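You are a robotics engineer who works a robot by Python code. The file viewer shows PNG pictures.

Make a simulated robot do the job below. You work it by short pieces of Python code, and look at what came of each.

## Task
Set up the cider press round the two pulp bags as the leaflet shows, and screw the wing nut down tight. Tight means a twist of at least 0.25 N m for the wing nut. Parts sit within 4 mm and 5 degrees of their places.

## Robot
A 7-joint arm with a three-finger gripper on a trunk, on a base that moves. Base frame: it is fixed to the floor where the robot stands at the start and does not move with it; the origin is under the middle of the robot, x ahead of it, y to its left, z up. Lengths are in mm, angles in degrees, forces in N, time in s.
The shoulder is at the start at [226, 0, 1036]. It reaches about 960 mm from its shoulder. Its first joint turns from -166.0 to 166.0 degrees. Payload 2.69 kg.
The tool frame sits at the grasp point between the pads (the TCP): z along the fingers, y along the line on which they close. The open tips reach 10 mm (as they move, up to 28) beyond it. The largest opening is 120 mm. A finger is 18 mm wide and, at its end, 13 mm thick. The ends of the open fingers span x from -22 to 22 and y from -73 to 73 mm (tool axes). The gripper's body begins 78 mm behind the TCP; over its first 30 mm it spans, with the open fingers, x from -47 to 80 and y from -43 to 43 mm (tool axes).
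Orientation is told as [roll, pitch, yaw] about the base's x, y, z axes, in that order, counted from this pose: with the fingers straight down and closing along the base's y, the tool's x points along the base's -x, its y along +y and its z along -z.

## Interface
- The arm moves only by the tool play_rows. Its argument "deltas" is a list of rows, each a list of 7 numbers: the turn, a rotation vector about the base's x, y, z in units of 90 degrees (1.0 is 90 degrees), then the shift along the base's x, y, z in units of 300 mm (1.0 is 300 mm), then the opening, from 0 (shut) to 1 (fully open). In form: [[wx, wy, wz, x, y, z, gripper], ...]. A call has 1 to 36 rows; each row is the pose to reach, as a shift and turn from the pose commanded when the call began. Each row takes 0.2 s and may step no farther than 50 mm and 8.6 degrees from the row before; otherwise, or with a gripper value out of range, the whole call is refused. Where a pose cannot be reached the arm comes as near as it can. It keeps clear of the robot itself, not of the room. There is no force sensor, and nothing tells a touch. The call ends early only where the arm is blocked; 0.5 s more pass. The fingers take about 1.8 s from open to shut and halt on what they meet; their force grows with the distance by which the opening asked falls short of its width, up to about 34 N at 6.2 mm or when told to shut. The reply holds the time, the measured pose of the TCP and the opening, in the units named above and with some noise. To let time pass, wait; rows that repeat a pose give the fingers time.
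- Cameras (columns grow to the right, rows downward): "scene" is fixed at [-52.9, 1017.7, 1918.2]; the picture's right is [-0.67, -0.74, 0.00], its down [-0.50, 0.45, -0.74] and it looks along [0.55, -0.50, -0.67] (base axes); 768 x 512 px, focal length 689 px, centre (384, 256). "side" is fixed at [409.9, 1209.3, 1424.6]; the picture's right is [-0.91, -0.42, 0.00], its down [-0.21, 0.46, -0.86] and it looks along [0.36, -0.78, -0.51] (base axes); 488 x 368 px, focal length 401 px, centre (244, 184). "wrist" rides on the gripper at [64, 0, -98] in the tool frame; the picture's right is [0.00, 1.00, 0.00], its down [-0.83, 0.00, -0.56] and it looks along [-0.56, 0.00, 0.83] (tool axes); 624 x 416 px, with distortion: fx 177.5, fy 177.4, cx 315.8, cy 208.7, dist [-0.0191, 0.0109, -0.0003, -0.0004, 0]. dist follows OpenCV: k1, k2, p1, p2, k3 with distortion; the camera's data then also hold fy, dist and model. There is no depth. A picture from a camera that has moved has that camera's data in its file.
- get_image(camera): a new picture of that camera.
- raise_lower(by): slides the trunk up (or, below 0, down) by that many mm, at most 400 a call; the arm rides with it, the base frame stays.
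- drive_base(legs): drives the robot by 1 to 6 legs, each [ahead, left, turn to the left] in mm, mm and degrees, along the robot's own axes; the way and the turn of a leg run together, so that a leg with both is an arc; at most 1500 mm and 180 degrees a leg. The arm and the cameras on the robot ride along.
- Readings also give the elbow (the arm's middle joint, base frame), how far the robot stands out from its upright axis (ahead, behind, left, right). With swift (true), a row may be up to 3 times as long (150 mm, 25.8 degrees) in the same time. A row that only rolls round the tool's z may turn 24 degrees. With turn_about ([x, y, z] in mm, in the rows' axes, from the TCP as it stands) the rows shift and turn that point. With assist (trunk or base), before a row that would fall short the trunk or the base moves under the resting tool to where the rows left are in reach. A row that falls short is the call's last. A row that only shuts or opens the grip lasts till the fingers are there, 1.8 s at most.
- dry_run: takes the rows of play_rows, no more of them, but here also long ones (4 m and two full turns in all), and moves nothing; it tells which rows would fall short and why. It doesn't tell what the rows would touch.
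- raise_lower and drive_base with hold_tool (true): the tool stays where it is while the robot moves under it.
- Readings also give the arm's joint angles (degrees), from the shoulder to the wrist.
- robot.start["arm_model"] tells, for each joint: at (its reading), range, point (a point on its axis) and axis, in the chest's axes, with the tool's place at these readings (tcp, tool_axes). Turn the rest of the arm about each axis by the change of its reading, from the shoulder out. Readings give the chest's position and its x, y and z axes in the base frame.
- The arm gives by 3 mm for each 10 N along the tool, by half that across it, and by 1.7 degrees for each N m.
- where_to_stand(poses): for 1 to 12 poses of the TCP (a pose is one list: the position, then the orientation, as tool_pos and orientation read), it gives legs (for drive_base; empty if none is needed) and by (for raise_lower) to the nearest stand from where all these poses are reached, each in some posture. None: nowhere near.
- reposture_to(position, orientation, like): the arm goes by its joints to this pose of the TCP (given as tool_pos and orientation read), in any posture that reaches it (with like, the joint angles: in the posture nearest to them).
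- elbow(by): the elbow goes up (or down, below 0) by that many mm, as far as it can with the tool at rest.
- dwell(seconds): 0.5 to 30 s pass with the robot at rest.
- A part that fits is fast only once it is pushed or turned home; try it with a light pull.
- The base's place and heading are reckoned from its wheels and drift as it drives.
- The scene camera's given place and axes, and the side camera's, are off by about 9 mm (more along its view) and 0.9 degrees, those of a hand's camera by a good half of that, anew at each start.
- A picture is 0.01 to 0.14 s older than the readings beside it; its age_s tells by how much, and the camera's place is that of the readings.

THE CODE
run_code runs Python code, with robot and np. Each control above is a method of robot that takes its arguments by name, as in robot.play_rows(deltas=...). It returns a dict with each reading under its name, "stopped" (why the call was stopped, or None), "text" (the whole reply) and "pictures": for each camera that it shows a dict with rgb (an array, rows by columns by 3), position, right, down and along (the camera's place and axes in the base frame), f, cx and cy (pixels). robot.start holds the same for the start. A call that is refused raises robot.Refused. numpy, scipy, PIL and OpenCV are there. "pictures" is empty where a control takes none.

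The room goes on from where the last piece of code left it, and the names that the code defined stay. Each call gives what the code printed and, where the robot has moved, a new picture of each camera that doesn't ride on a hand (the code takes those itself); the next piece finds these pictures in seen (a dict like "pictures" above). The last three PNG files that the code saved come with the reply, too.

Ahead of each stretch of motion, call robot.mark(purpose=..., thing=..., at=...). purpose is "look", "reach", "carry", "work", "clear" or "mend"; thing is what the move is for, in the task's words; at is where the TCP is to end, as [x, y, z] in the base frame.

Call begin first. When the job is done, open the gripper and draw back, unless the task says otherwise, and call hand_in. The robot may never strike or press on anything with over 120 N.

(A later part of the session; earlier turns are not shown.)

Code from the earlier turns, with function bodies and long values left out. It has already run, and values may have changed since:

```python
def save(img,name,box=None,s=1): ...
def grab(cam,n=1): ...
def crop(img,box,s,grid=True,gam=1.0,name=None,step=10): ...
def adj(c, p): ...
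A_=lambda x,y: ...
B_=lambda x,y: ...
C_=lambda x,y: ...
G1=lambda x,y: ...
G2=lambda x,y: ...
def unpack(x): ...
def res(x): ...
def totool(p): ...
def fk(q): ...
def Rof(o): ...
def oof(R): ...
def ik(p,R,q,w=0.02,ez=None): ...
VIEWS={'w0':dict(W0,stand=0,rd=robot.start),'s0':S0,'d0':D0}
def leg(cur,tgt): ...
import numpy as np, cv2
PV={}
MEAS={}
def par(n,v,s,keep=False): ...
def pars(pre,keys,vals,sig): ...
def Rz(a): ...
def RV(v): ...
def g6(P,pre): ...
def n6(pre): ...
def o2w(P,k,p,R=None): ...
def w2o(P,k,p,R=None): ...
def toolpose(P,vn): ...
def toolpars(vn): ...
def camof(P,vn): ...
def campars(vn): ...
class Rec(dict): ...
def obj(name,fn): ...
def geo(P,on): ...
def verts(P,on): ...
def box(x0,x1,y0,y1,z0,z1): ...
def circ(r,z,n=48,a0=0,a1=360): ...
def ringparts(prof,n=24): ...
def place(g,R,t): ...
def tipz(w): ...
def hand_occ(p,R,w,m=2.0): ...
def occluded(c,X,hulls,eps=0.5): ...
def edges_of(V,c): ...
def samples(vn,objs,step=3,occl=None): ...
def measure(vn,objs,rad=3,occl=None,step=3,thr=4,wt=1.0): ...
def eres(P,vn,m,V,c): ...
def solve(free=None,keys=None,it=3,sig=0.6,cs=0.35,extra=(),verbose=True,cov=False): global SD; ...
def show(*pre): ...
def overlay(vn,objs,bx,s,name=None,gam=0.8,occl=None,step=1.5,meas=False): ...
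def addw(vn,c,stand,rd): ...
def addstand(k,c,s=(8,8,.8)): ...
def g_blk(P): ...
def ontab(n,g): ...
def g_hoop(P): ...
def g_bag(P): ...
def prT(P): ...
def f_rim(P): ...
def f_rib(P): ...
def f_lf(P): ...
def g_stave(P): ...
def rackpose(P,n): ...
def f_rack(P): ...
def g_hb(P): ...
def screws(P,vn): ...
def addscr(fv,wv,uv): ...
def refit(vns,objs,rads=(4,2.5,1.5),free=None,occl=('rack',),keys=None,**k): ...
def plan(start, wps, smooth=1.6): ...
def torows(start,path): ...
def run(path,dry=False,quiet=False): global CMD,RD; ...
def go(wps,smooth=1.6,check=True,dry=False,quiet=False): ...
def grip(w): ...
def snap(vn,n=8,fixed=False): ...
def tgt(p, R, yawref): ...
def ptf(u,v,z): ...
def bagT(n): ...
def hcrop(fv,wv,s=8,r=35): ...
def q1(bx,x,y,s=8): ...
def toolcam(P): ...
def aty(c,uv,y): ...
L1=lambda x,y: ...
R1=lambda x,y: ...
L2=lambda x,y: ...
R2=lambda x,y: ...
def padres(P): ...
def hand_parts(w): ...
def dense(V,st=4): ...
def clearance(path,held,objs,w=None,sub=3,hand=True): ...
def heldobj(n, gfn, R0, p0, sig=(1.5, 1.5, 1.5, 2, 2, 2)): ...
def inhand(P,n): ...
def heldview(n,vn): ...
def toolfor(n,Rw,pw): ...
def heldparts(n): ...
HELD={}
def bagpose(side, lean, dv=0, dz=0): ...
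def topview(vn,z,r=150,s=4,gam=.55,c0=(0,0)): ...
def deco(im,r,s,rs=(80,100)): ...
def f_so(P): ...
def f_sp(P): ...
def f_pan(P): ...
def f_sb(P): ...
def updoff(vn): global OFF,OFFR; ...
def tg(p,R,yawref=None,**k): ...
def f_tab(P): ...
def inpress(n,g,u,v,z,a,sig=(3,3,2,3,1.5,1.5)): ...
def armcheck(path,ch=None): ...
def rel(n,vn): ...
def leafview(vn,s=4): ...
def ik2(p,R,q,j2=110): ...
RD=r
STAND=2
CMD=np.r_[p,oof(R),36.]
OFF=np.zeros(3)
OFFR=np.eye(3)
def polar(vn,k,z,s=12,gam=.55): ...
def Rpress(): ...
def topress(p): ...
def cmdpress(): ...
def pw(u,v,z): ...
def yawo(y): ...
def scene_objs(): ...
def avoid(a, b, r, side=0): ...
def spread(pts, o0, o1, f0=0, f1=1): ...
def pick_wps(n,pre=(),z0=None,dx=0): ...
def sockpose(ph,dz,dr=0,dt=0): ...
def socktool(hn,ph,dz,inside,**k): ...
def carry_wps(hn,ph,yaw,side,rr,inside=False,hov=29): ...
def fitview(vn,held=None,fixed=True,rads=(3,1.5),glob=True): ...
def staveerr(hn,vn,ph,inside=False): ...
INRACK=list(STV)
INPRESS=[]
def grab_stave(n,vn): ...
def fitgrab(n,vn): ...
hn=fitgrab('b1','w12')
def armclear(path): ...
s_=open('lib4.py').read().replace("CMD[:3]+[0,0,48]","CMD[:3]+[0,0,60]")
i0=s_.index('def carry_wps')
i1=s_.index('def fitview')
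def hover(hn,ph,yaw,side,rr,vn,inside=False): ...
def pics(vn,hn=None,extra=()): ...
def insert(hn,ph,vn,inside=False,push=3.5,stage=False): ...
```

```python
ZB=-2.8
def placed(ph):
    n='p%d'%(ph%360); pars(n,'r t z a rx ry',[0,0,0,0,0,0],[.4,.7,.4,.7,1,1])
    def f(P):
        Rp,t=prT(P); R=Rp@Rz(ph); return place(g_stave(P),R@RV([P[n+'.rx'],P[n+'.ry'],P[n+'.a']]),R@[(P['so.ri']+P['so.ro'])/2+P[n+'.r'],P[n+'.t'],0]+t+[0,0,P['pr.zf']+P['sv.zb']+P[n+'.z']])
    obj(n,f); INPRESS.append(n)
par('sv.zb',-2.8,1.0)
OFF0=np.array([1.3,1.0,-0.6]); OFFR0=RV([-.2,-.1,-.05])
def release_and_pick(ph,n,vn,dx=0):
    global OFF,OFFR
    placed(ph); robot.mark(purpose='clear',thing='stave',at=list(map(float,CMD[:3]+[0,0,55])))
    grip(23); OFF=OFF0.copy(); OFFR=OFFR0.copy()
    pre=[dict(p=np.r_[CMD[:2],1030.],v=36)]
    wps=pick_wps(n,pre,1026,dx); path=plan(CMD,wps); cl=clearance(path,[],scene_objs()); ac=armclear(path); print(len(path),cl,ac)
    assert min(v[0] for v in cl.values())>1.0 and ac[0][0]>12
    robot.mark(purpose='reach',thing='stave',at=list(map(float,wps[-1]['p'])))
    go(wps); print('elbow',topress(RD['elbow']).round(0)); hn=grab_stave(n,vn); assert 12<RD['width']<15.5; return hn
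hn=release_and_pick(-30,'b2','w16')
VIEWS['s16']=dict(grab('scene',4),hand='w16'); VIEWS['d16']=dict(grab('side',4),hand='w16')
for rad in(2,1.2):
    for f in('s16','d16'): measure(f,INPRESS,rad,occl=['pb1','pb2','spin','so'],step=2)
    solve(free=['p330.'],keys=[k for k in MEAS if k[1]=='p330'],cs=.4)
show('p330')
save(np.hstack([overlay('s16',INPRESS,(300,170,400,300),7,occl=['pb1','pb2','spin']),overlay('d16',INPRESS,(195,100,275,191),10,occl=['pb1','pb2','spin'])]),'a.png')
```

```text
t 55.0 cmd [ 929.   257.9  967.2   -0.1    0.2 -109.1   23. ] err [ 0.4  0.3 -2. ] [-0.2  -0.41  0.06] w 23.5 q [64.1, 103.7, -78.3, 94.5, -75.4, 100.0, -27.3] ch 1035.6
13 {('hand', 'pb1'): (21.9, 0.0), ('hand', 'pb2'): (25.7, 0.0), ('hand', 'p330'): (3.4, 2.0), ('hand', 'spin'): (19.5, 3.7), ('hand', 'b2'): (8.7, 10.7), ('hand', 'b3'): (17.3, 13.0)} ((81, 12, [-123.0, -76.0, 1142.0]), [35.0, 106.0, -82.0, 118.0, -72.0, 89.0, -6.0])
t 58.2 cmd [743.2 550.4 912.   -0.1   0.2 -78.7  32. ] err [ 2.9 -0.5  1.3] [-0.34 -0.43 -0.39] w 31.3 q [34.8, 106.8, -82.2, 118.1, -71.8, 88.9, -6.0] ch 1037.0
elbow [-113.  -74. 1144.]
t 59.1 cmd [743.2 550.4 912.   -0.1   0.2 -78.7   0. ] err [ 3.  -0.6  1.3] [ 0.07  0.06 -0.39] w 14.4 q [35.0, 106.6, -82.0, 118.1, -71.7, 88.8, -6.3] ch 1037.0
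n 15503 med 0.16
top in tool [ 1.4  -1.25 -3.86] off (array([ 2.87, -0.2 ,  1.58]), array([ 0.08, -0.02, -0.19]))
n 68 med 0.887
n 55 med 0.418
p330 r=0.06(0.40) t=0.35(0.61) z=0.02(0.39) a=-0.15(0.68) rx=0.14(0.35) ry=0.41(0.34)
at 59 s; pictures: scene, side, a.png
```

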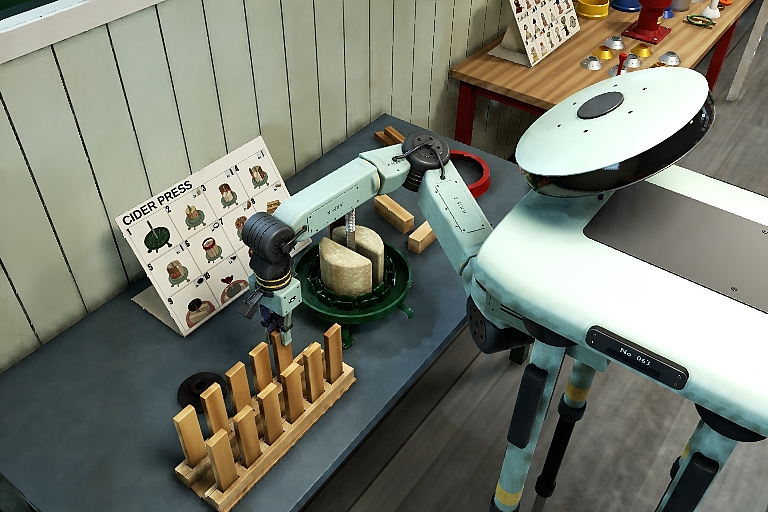

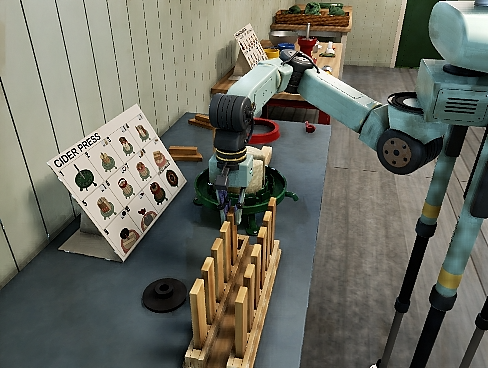

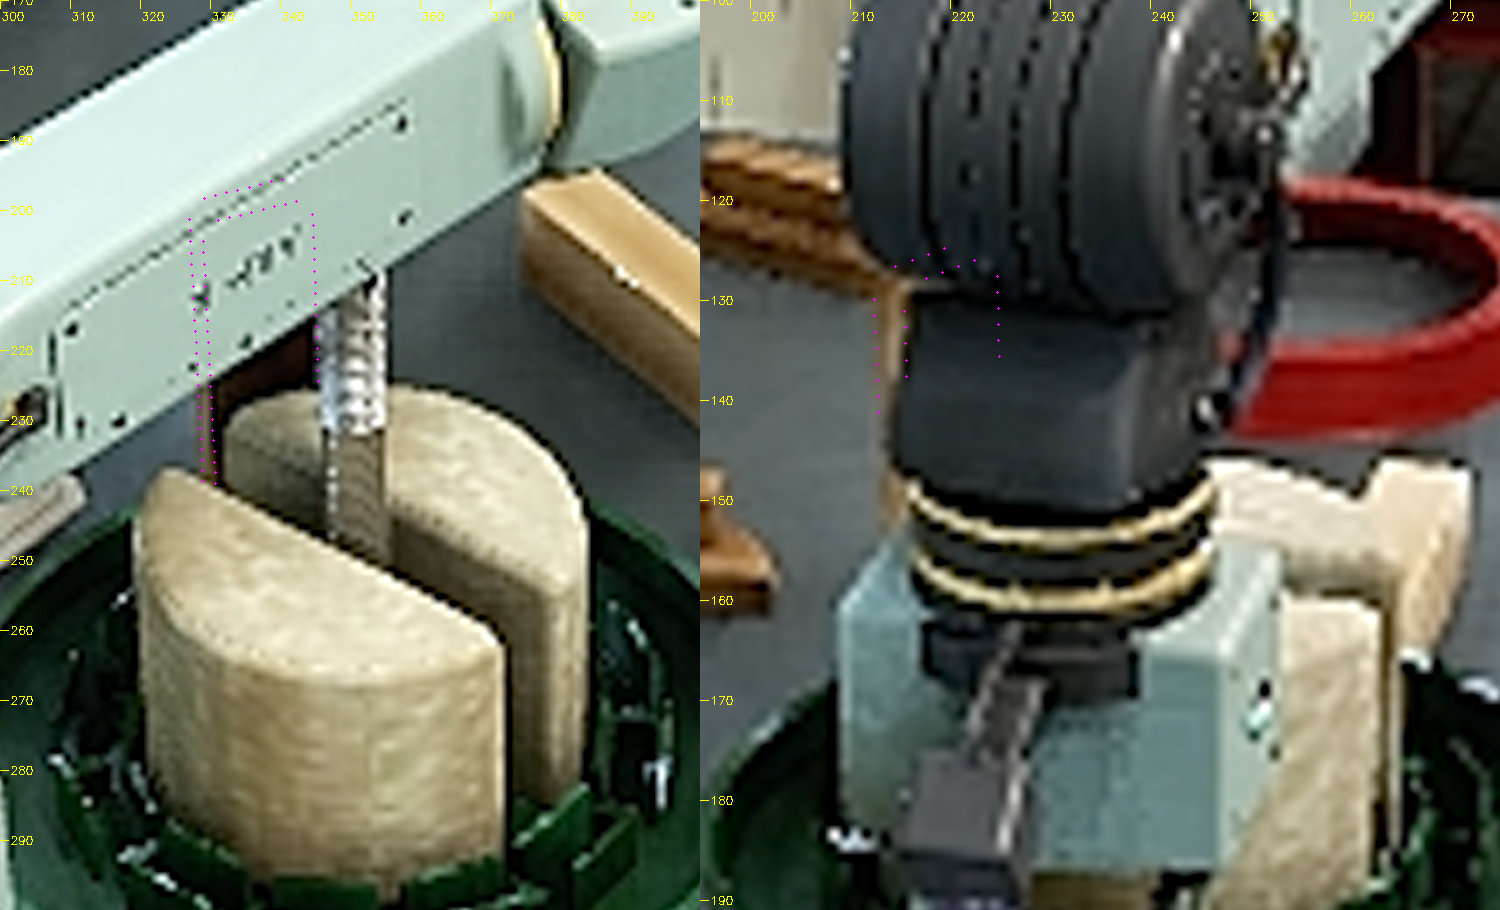

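```python
for k in [k for k in MEAS if k[0] in('s16','d16')]: del MEAS[k]
OFF0=np.array([2.2,0.5,0.2]); OFFR0=RV([-.08,-.08,-.1])
def hover(hn,ph,yaw,side,rr,vn,inside=False):
    global OFF,OFFR
    wps=carry_wps(hn,ph,yaw,side,rr,inside); lift=wps[0]
    OFF=np.array([2.4,0.7,-0.3]); OFFR=RV([-.1,-.05,0.05])
    wps=[lift]+carry_wps(hn,ph,yaw,side,rr,inside)[1:]; path=plan(CMD,wps)
    cl=clearance(path,heldparts(hn),[o for o in scene_objs() if o!='rack'],w=13); ac=armclear(path); print(len(path),{k:v for k,v in cl.items() if v[0]<15},ac)
    assert min(v[0] for v in cl.values())>2.5 and ac[0][0]>12
    robot.mark(purpose='carry',thing='stave',at=list(map(float,wps[-1]['p']-[0,0,29])))
    go(wps); snap(vn,16,fixed=True); fitview(vn,hn); print('off',updoff(vn),'err',staveerr(hn,vn,ph,inside)); show(hn,vn,*INPRESS[-1:])
hover(hn,0,-90,-1,118,'w17'); pics('w17',hn)
```

```text
12 {('held', 'pan'): (11.5, 12.0), ('held', 'so'): (6.0, 12.0), ('held', 'pb2'): (12.9, 11.0), ('held', 'pb1'): (13.6, 12.0), ('hand', 'p330'): (6.3, 11.0), ('held', 'p330'): (6.1, 12.0)} ((87, 0, [-123.0, -76.0, 1149.0]), [58.0, 105.0, -74.0, 91.0, -74.0, 105.0, -53.0])
t 62.0 cmd [ 932.   301.4 1007.7   -0.     0.1  -78.8    0. ] err [ 0.7 -0.1 -0.9] [ 0.1  -0.01 -0.2 ] w 14.4 q [58.4, 107.1, -76.4, 90.8, -72.1, 102.5, -54.0] ch 1037.6
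n 16377 med 0.159
off (array([ 0.26, -0.67, -1.19]), array([ 0.17, -0.11, -0.08])) err (array([-2.63, -1.11, 28.61]), array([-0.42,  0.08,  0.1 ]))
Hb2 rx=0.20(0.11) ry=-0.67(0.18) rz=-0.22(0.41) x=0.93(0.34) y=-0.17(0.18) z=-0.43(0.61)
w17 rx=0.02(0.05) ry=-0.05(0.04) rz=0.01(0.05) x=0.71(0.27) y=0.30(0.26) z=-0.23(0.20)
p330 r=-0.02(0.39) t=-0.03(0.70) z=0.00(0.40) a=-0.05(0.70) rx=0.04(1.00) ry=0.07(0.25)
at 62 s; pictures: scene, side, a.png
```

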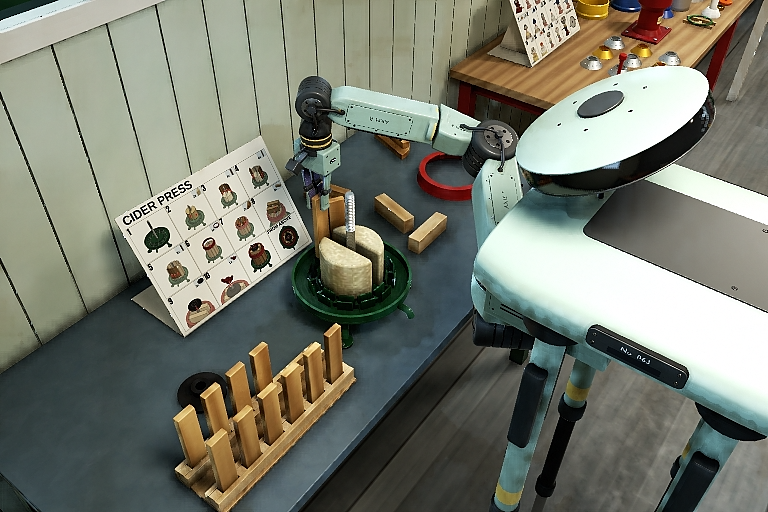

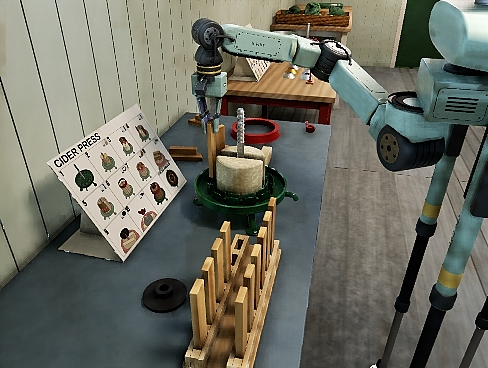

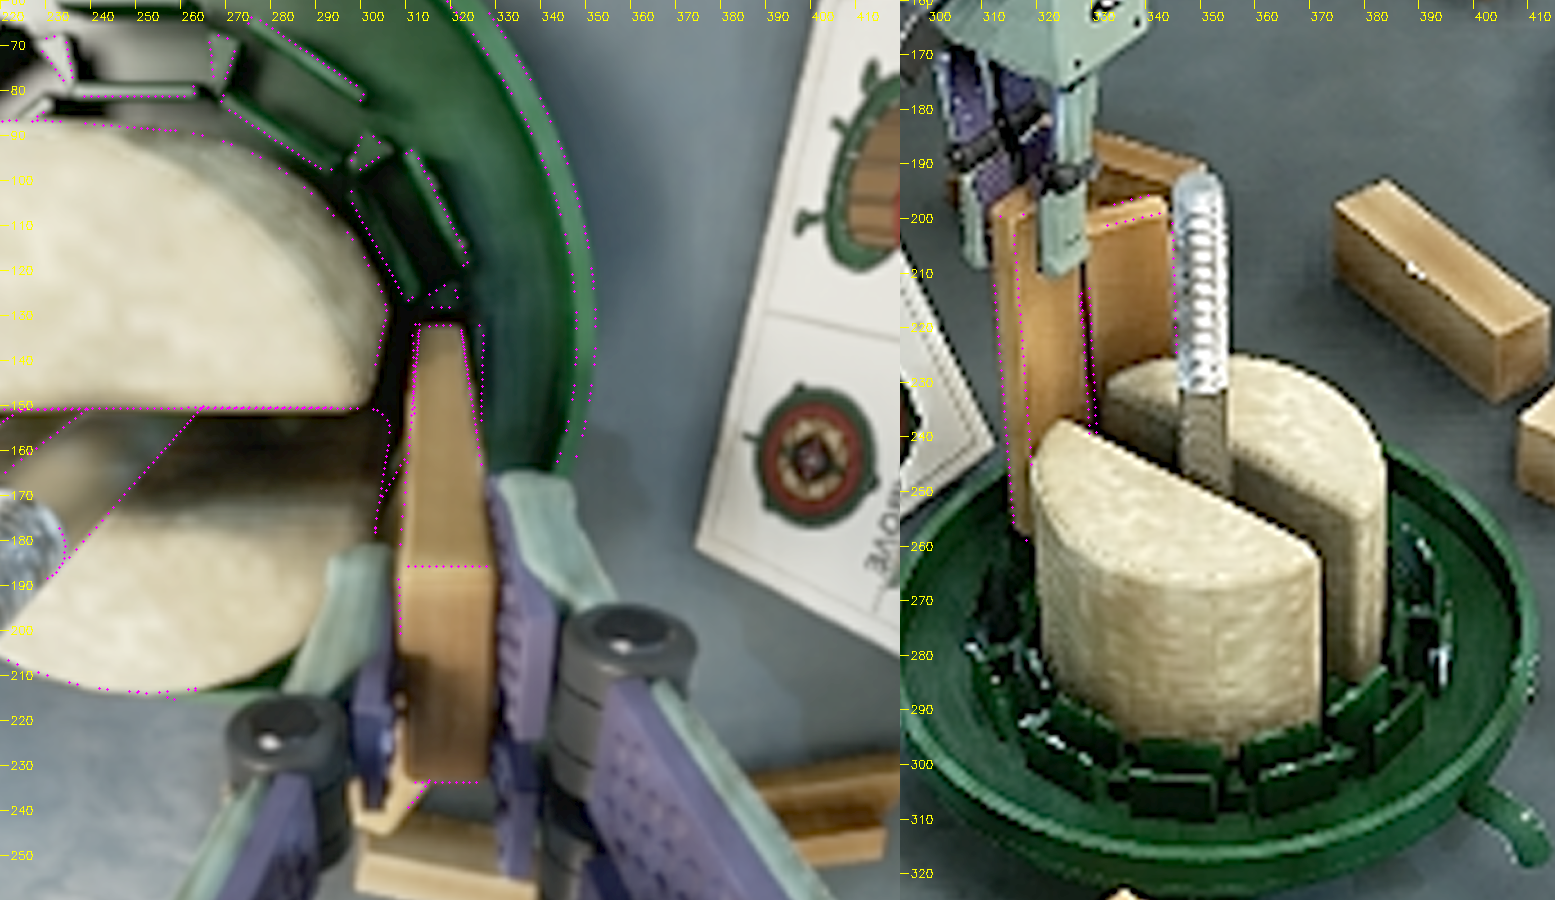

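```python
def insert(hn,ph,vn,inside=False,push=6.0,err0=None):
    global OFF
    last=[k for k in VIEWS if k[0]=='w'][-1]; e,_=staveerr(hn,last,ph,inside)
    if max(abs(e[0]),abs(e[1]))>1.1:
        go([tg(*socktool(hn,ph,24,inside),n=1)],check=False,smooth=1); snap(vn+'a',12,fixed=True); fitview(vn+'a',hn,glob=False,rads=(2.5,1.5))
        updoff(vn+'a'); e,a=staveerr(hn,vn+'a',ph,inside); print('mouth',e,a)
        assert abs(e[0])<1.9 and abs(e[1])<2.2
    go([tg(*socktool(hn,ph,20,inside),v=7),tg(*socktool(hn,ph,-push,inside),v=12)],check=False,smooth=1)
    snap(vn,10,fixed=True)
    g_,R0,p0=HELD[hn]; R,p=inhand(PV,hn); heldobj(hn+'i',g_,R,p,sig=(.3,.5,.5,.5,.3,1.5))
    fitview(vn,hn+'i',glob=False); p,R=w2o(PV,STAND,*toolpose(PV,vn)); e,a=staveerr(hn+'i',vn,ph,inside)
    print('give',(p-CMD[:3]-OFF).round(2),'err',e,a); show(hn+'i')
    for k in [k for k in MEAS if k[0][1:]==vn[1:]]: del MEAS[k]
    assert e[2]<ZB+1.3
    return e
insert(hn,0,'w18'); pics('w18',hn+'i')
```

```text
t 62.8 cmd [ 934.3  301.7 1003.     0.1    0.5  -78.9    0. ] err [ 3.1  0.4 -2.6] [-0.33 -0.01 -0.19] w 14.4 q [58.0, 106.8, -76.9, 90.4, -72.6, 102.2, -54.1] ch 1037.6
mouth [ 0.62 -1.14 23.38] [-0.54  0.2  -0.27]
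t 63.9 cmd [933.2 301.1 973.6   0.3   1.1 -78.6   0. ] err [0.6 0.1 1.8] [ 0.06 -0.65 -0.38] w 14.4 q [59.5, 104.4, -78.1, 93.5, -74.3, 99.4, -53.4] ch 1037.9
give [-1.26 -0.66  3.34] err [ 0.55 -0.21 -2.5 ] [ 0.05 -0.65 -0.21]
Hb2i rx=-0.12(0.11) ry=-0.23(0.21) rz=0.01(0.41) x=0.04(0.26) y=0.01(0.15) z=-0.15(0.45)
at 64 s; pictures: scene, side, a.png
```

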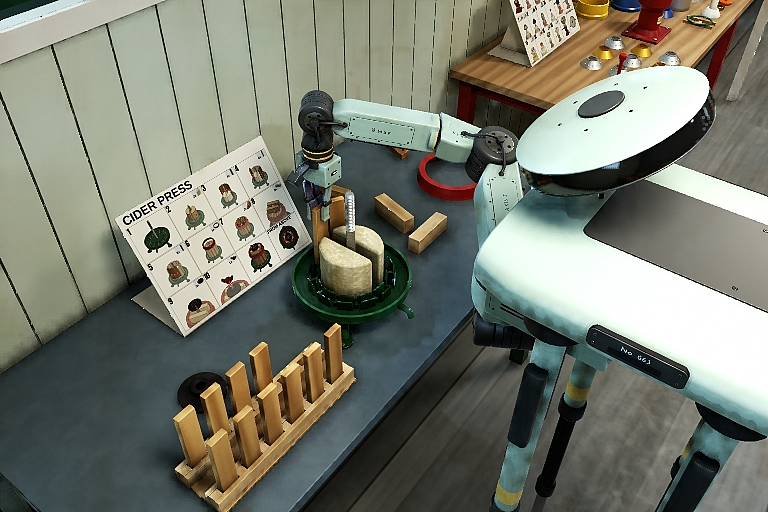

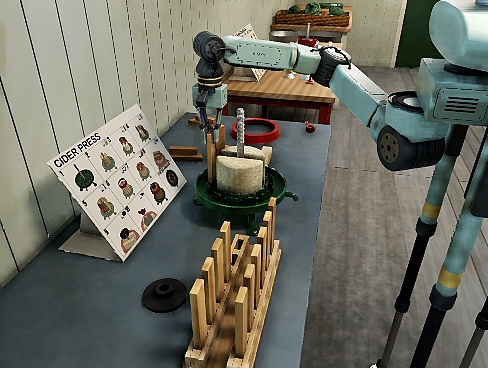

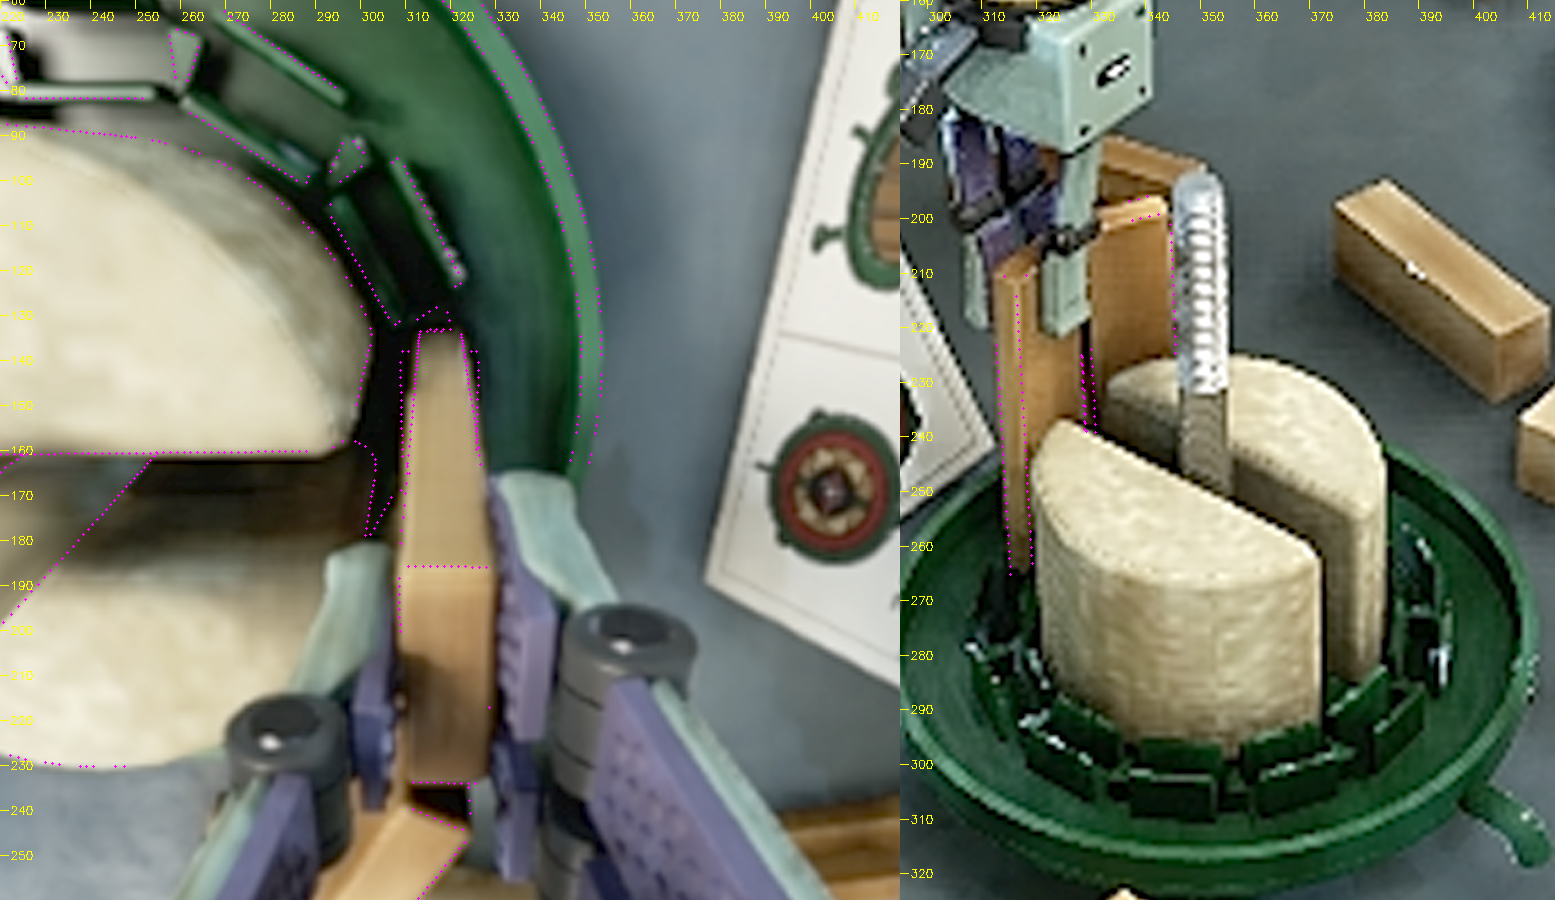

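```python
def shiftto(hn,vn,ph,inside,dz):
    # plain shift that brings the foot to the socket's middle at height dz
    e,a=staveerr(hn,vn,ph,inside)
    if np.abs(a).max()>1.0: updoff(vn); return tg(*socktool(hn,ph,dz,inside))
    Rs,_=sockpose(ph,0); return dict(p=VIEWS[vn]['cmd'][:3]+Rz(-PV['st%d.a'%STAND])@Rs@(np.array([0,0,dz])-e))
def insert(hn,ph,vn,inside=False,push=6.0):
    last=[k for k in VIEWS if k[0]=='w'][-1]; e,_=staveerr(hn,last,ph,inside)
    if max(abs(e[0]),abs(e[1]))>1.3:
        go([dict(shiftto(hn,last,ph,inside,24),n=1)],check=False,smooth=1); last=vn+'a'; snap(last,12,fixed=True); fitview(last,hn,glob=False,rads=(2.5,1.5))
        updoff(last); e,a=staveerr(hn,last,ph,inside); print('mouth',e,a)
        assert abs(e[0])<1.9 and abs(e[1])<2.2
    go([dict(shiftto(hn,last,ph,inside,22),v=7),dict(shiftto(hn,last,ph,inside,-push),v=12)],check=False,smooth=1)
    snap(vn,10,fixed=True)
    g_,R0,p0=HELD[hn]; R,p=inhand(PV,hn); heldobj(hn+'i',g_,R,p,sig=(.3,.5,.5,.5,.3,1.5))
    fitview(vn,hn+'i',glob=False); p,R=w2o(PV,STAND,*toolpose(PV,vn)); e,a=staveerr(hn+'i',vn,ph,inside)
    print('give',(p-CMD[:3]-OFF).round(2),'err',e,a); show(hn+'i')
    for k in [k for k in MEAS if k[0][1:]==vn[1:]]: del MEAS[k]
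    assert e[2]<ZB+1.3
    return e
hn=release_and_pick(0,'b3','w19')
hover(hn,30,-60,-1,118,'w20'); pics('w20',hn)
```

```text
t 64.6 cmd [933.2 301.1 973.6   0.3   1.1 -78.6  23. ] err [ 1.8 -1.2 -2.5] [-0.24 -0.2  -0.37] w 23.0 q [59.3, 104.3, -78.5, 93.4, -74.3, 99.6, -53.4] ch 1037.5
14 {('hand', 'pb1'): (28.3, 0.0), ('hand', 'pb2'): (29.8, 0.0), ('hand', 'p330'): (7.9, 0.0), ('hand', 'p0'): (3.8, 0.0), ('hand', 'b3'): (6.8, 11.7), ('hand', 'b4'): (17.2, 13.0)} ((85, 13, [-104.0, -18.0, 1170.0]), [25.0, 111.0, -87.0, 113.0, -69.0, 84.0, -3.0])
t 67.9 cmd [730.9 609.6 911.2  -0.1   0.1 -78.7  32. ] err [ 2.2 -2.5 -2.3] [-0.14 -0.3  -0.01] w 32.4 q [24.9, 107.8, -85.1, 113.1, -71.9, 87.5, -2.1] ch 1036.2
elbow [ -89.  -20. 1151.]
t 68.9 cmd [730.9 609.6 911.2  -0.1   0.1 -78.7   0. ] err [ 2.2 -2.6 -2.4] [-0.14 -0.3  -0.01] w 14.4 q [24.9, 107.8, -85.1, 113.1, -72.0, 87.5, -2.1] ch 1036.2
n 17869 med 0.161
top in tool [ 1.48  2.46 -7.45] off (array([ 0.47, -1.38, -1.31]), array([-0.07, -0.27,  0.12]))
12 {('held', 'pan'): (11.5, 12.0), ('held', 'so'): (6.1, 12.0), ('held', 'pb2'): (10.2, 11.0), ('hand', 'p0'): (7.1, 11.0), ('held', 'p0'): (6.2, 12.0)} ((71, 0, [-100.0, -19.0, 1154.0]), [54.0, 102.0, -71.0, 95.0, -75.0, 107.0, -76.0])
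t 71.7 cmd [ 912.6  342.3 1004.     0.     0.1  -48.9    0. ] err [ 0.3  1.3 -2. ] [-0.19 -0.26 -0.15] w 13.9 q [55.3, 104.7, -73.5, 95.4, -73.4, 104.3, -76.2] ch 1036.1
n 18689 med 0.159
off (array([-1.2 ,  0.46, -1.46]), array([-0.06, -0.17,  0.11])) err (array([-1.39,  3.03, 28.37]), array([-0.08, -0.64,  0.53]))
Hb3 rx=-0.53(0.10) ry=-0.03(0.26) rz=-0.47(0.37) x=1.01(0.37) y=-0.30(0.18) z=-0.46(0.59)
w20 rx=0.06(0.04) ry=0.02(0.04) rz=0.07(0.05) x=-0.32(0.24) y=-0.29(0.24) z=0.45(0.18)
p0 r=-0.00(0.40) t=0.00(0.70) z=-0.00(0.40) a=-0.02(0.70) rx=0.02(1.00) ry=-0.05(0.25)
at 72 s; pictures: scene, side, a.png
```

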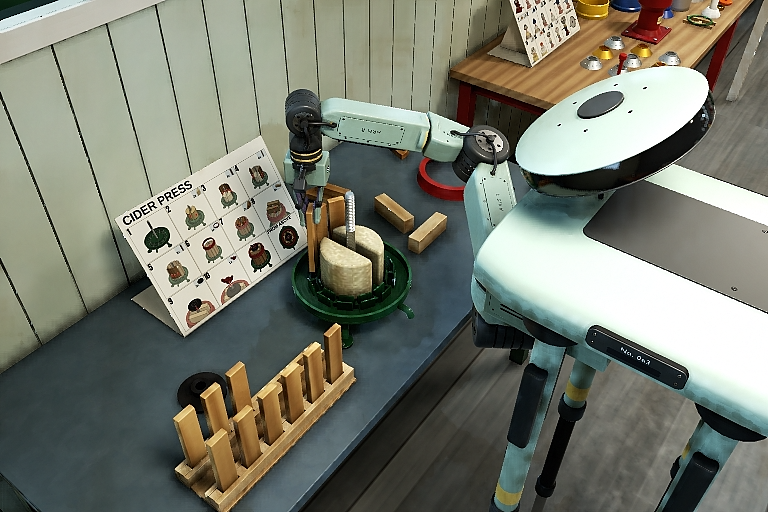

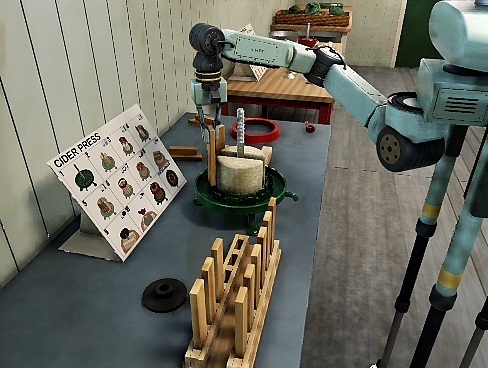

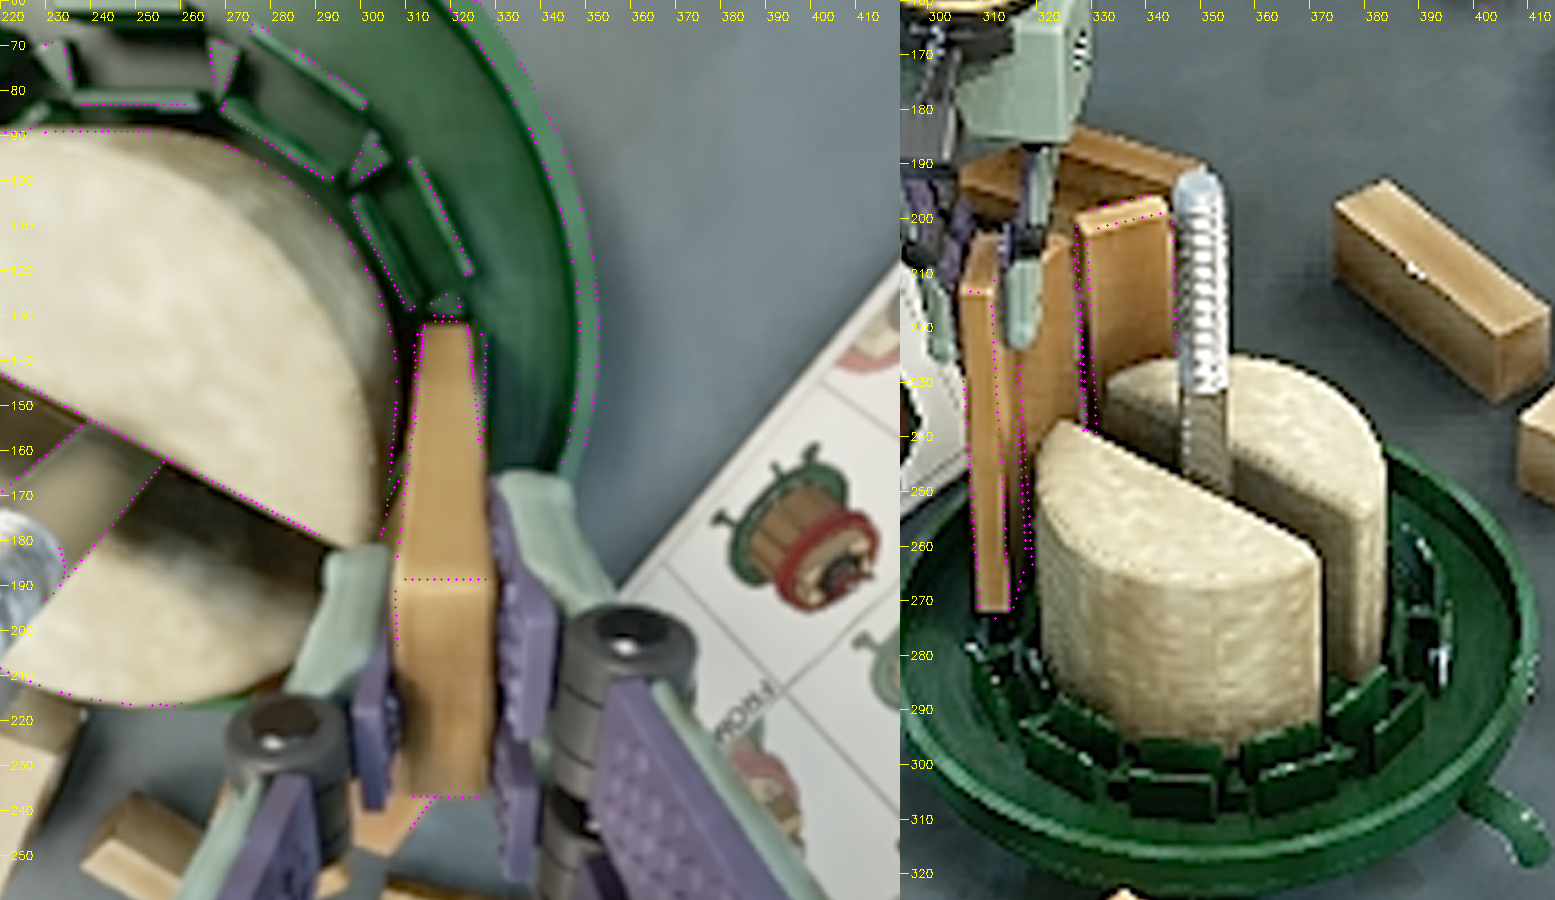

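```python
insert(hn,30,'w21')
OFF0=np.array([1.0,-0.3,-0.3]); OFFP=np.array([0.6,0.3,-1.0])
def hover(hn,ph,yaw,side,rr,vn,inside=False):
    global OFF,OFFR
    wps=carry_wps(hn,ph,yaw,side,rr,inside); lift=wps[0]
    OFF=OFFP.copy(); OFFR=RV([-.05,-.1,0.05])
    wps=[lift]+carry_wps(hn,ph,yaw,side,rr,inside)[1:]; path=plan(CMD,wps)
    cl=clearance(path,heldparts(hn),[o for o in scene_objs() if o!='rack'],w=13); ac=armclear(path); print(len(path),{k:v for k,v in cl.items() if v[0]<15},ac)
    assert min(v[0] for v in cl.values())>2.5 and ac[0][0]>12
    robot.mark(purpose='carry',thing='stave',at=list(map(float,wps[-1]['p']-[0,0,29])))
    go(wps); snap(vn,16,fixed=True); fitview(vn,hn,rads=(4,2.5,1.5)); print('off',updoff(vn),'err',staveerr(hn,vn,ph,inside)); show(hn,vn)
hn=release_and_pick(30,'b4','w22')
hover(hn,60,-30,-1,118,'w23'); pics('w23',hn)
```

```text
t 72.4 cmd [915.7 341.  999.6   0.    0.1 -48.9   0. ] err [ 0.6  1.2 -1.7] [-0.04 -0.27 -0.05] w 13.9 q [55.9, 107.4, -76.8, 95.0, -71.3, 101.0, -77.6] ch 1037.6
mouth [ 0.77 -0.15 23.8 ] [ 0.09 -0.52  0.52]
t 73.5 cmd [915.  340.6 969.8   0.    0.1 -48.9   0. ] err [0.8 0.8 1.9] [ 0.03 -0.2  -0.05] w 13.9 q [56.4, 105.3, -78.6, 97.0, -73.3, 98.9, -77.0] ch 1038.3
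give [0.73 0.46 3.2 ] err [ 0.56  0.17 -2.56] [ 0.17 -0.45  0.79]
Hb3i rx=0.28(0.09) ry=0.01(0.21) rz=-0.26(0.36) x=0.05(0.28) y=-0.06(0.15) z=-0.23(0.47)
t 74.2 cmd [915.  340.6 969.8   0.    0.1 -48.9  23. ] err [ 2.1  0.5 -2.7] [ 0.03 -0.2  -0.05] w 23.1 q [56.5, 105.1, -78.8, 97.1, -73.5, 98.7, -77.1] ch 1038.0
14 {('hand', 'pb1'): (27.1, 0.0), ('hand', 'pb2'): (25.8, 0.0), ('hand', 'p0'): (5.6, 0.0), ('hand', 'p30'): (3.9, 0.0), ('hand', 'b4'): (6.7, 11.7), ('hand', 'b5'): (17.2, 13.0)} ((88, 0, [-206.0, -174.0, 1144.0]), [15.0, 115.0, -93.0, 105.0, -66.0, 81.0, -2.0])
t 77.4 cmd [721.1 669.2 911.5  -0.1   0.1 -78.7  32. ] err [ 1.7 -0.5 -0.3] [-0.04 -0.28 -0.2 ] w 31.3 q [14.7, 109.3, -88.1, 105.2, -71.0, 86.8, -0.2] ch 1035.3
elbow [ -77.   42. 1155.]
t 78.4 cmd [721.1 669.2 911.5  -0.1   0.1 -78.7   0. ] err [ 1.8 -0.6 -0.3] [-0.04 -0.28 -0.2 ] w 14.0 q [14.7, 109.3, -88.1, 105.2, -71.0, 86.8, -0.2] ch 1035.2
n 20128 med 0.161
top in tool [ 0.43  0.93 -5.84] off (array([ 0.29, -0.79, -0.16]), array([-0.02, -0.23, -0.06]))
12 {('held', 'pan'): (11.5, 12.0), ('held', 'so'): (6.1, 12.0), ('hand', 'p30'): (7.1, 11.0), ('held', 'pb2'): (11.2, 12.0), ('held', 'p30'): (6.2, 12.0)} ((72, 0, [-87.0, 40.0, 1160.0]), [53.0, 100.0, -67.0, 101.0, -75.0, 110.0, -98.0])
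t 81.3 cmd [ 876.1  369.1 1006.3    0.     0.1  -18.9    0. ] err [ 2.1 -1.6 -3.8] [ 0.23 -0.2  -0.03] w 14.0 q [55.6, 105.0, -72.0, 101.8, -71.0, 103.6, -99.5] ch 1037.0
n 20994 med 0.16
off (array([ 1.2 , -1.03, -2.8 ]), array([ 0.32, -0.16,  0.13])) err (array([ 0.07, -0.71, 27.75]), array([-0.  , -0.38,  0.54]))
Hb4 rx=-0.01(0.10) ry=-0.06(0.19) rz=-0.46(0.37) x=0.21(0.37) y=-0.03(0.19) z=-0.40(0.60)
w23 rx=0.08(0.03) ry=0.05(0.04) rz=0.01(0.04) x=-0.28(0.23) y=0.45(0.22) z=0.22(0.19)
at 81 s; pictures: scene, side, a.png
```

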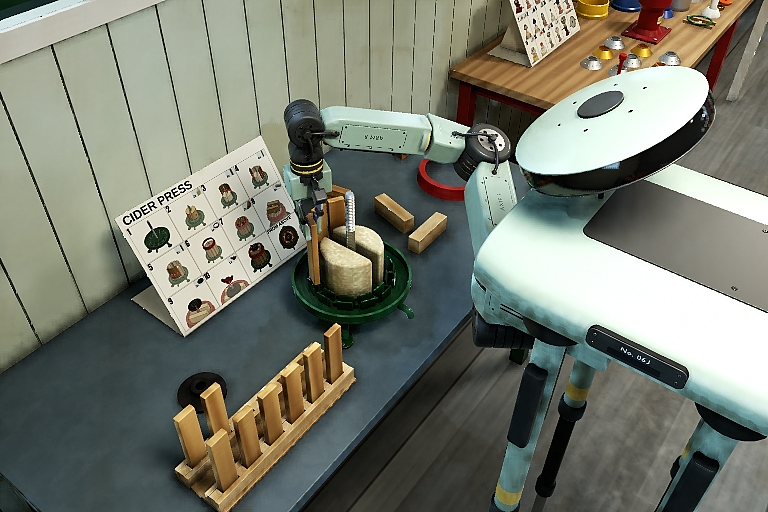

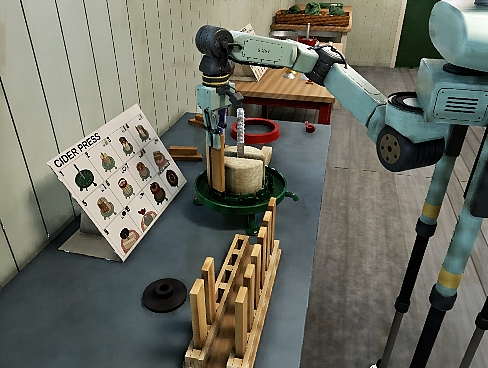

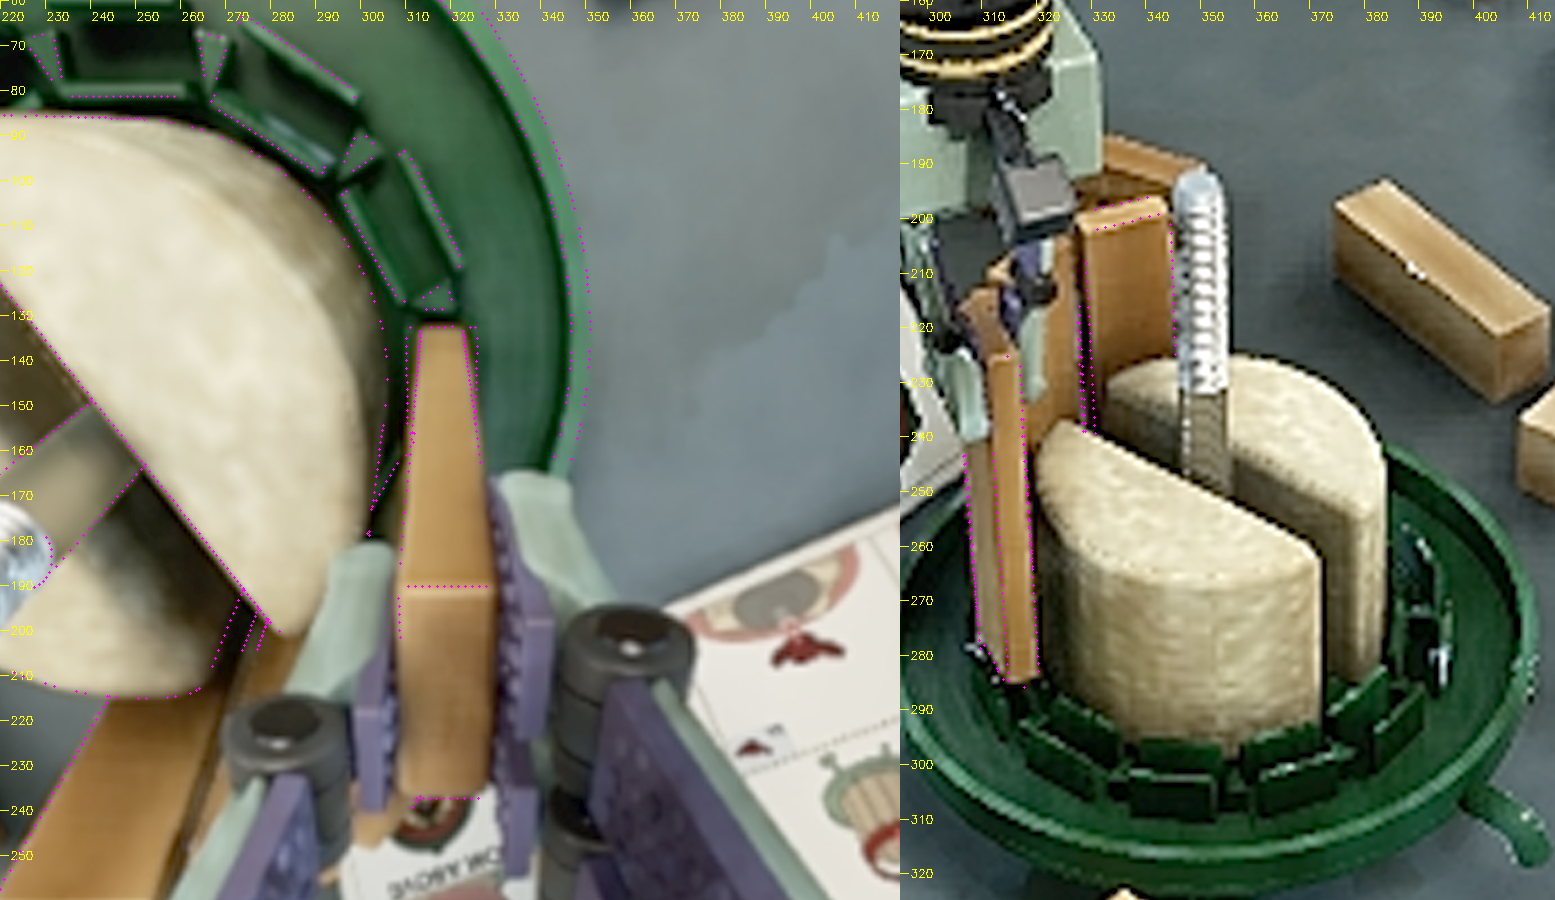

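```python
insert(hn,60,'w24')
hn=release_and_pick(60,'f1','w25')
hover(hn,-60,-150,1,118,'w26'); pics('w26',hn)
```

```text
t 82.6 cmd [875.5 369.2 972.5   0.    0.1 -18.9   0. ] err [ 2.7  1.  -0.9] [-0.08 -0.19  0.07] w 14.0 q [55.9, 102.8, -74.4, 104.3, -73.5, 101.3, -98.6] ch 1037.1
give [0.17 1.32 3.21] err [ 0.53 -0.23 -3.54] [-0.04 -0.13  0.63]
Hb4i rx=0.05(0.10) ry=0.06(0.21) rz=-0.16(0.37) x=-0.38(0.30) y=-0.06(0.16) z=0.75(0.46)
t 83.3 cmd [875.5 369.2 972.5   0.    0.1 -18.9  23. ] err [ 2.4  1.1 -2.4] [ 0.01 -0.23 -0.23] w 23.3 q [55.8, 102.8, -74.7, 104.3, -73.6, 101.2, -98.6] ch 1036.9
13 {('hand', 'pb2'): (28.4, 0.0), ('hand', 'p30'): (8.2, 0.0), ('hand', 'p60'): (4.6, 0.0), ('hand', 'f1'): (5.9, 10.7), ('hand', 'f2'): (17.4, 12.0)} ((86, 0, [-202.0, -175.0, 1132.0]), [52.0, 121.0, -80.0, 136.0, -61.0, 74.0, -8.0])
t 86.3 cmd [677.5 477.3 911.4  -0.1   0.1 -78.7  32. ] err [ 1.8  1.  -1.5] [-0.06 -0.18  0.19] w 31.0 q [48.4, 108.6, -76.5, 135.5, -67.6, 85.9, -2.3] ch 1035.4
elbow [-165. -132. 1160.]
t 87.2 cmd [677.5 477.3 911.4  -0.1   0.1 -78.7   0. ] err [ 1.9  0.9 -1.7] [-0.06 -0.18 -0.31] w 13.9 q [48.4, 108.7, -76.5, 135.6, -67.6, 85.8, -1.9] ch 1035.4
n 21334 med 0.16
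top in tool [-0.99 -0.78 -7.09] off (array([ 1.6 ,  0.84, -1.31]), array([-0.08, -0.12, -0.13]))
15 {('held', 'pan'): (11.5, 15.0), ('held', 'so'): (6.0, 15.0), ('held', 'pb1'): (9.8, 15.0), ('hand', 'p330'): (7.3, 15.0), ('held', 'p330'): (6.7, 14.0)} ((133, 0, [-175.0, -139.0, 1163.0]), [70.0, 106.0, -74.0, 95.0, -72.0, 104.0, -0.0])
t 90.7 cmd [ 906.   220.4 1005.    -0.1   -0.  -138.9    0. ] err [ 1.6  1.2 -1.3] [-0.26 -0.01 -0.32] w 13.9 q [70.3, 109.2, -77.1, 95.1, -69.4, 100.8, -1.5] ch 1035.9
n 22369 med 0.163
off (array([ 0.42,  0.73, -0.75]), array([-0.38,  0.14, -0.07])) err (array([-1.17,  0.24, 28.56]), array([0.4 , 0.18, 0.15]))
Hf1 rx=0.28(0.14) ry=0.80(0.31) rz=-0.27(0.47) x=-1.04(0.36) y=-0.22(0.21) z=0.62(0.56)
w26 rx=-0.12(0.03) ry=0.13(0.04) rz=0.10(0.03) x=-0.07(0.27) y=0.19(0.23) z=0.50(0.18)
at 91 s; pictures: scene, side, a.png
```

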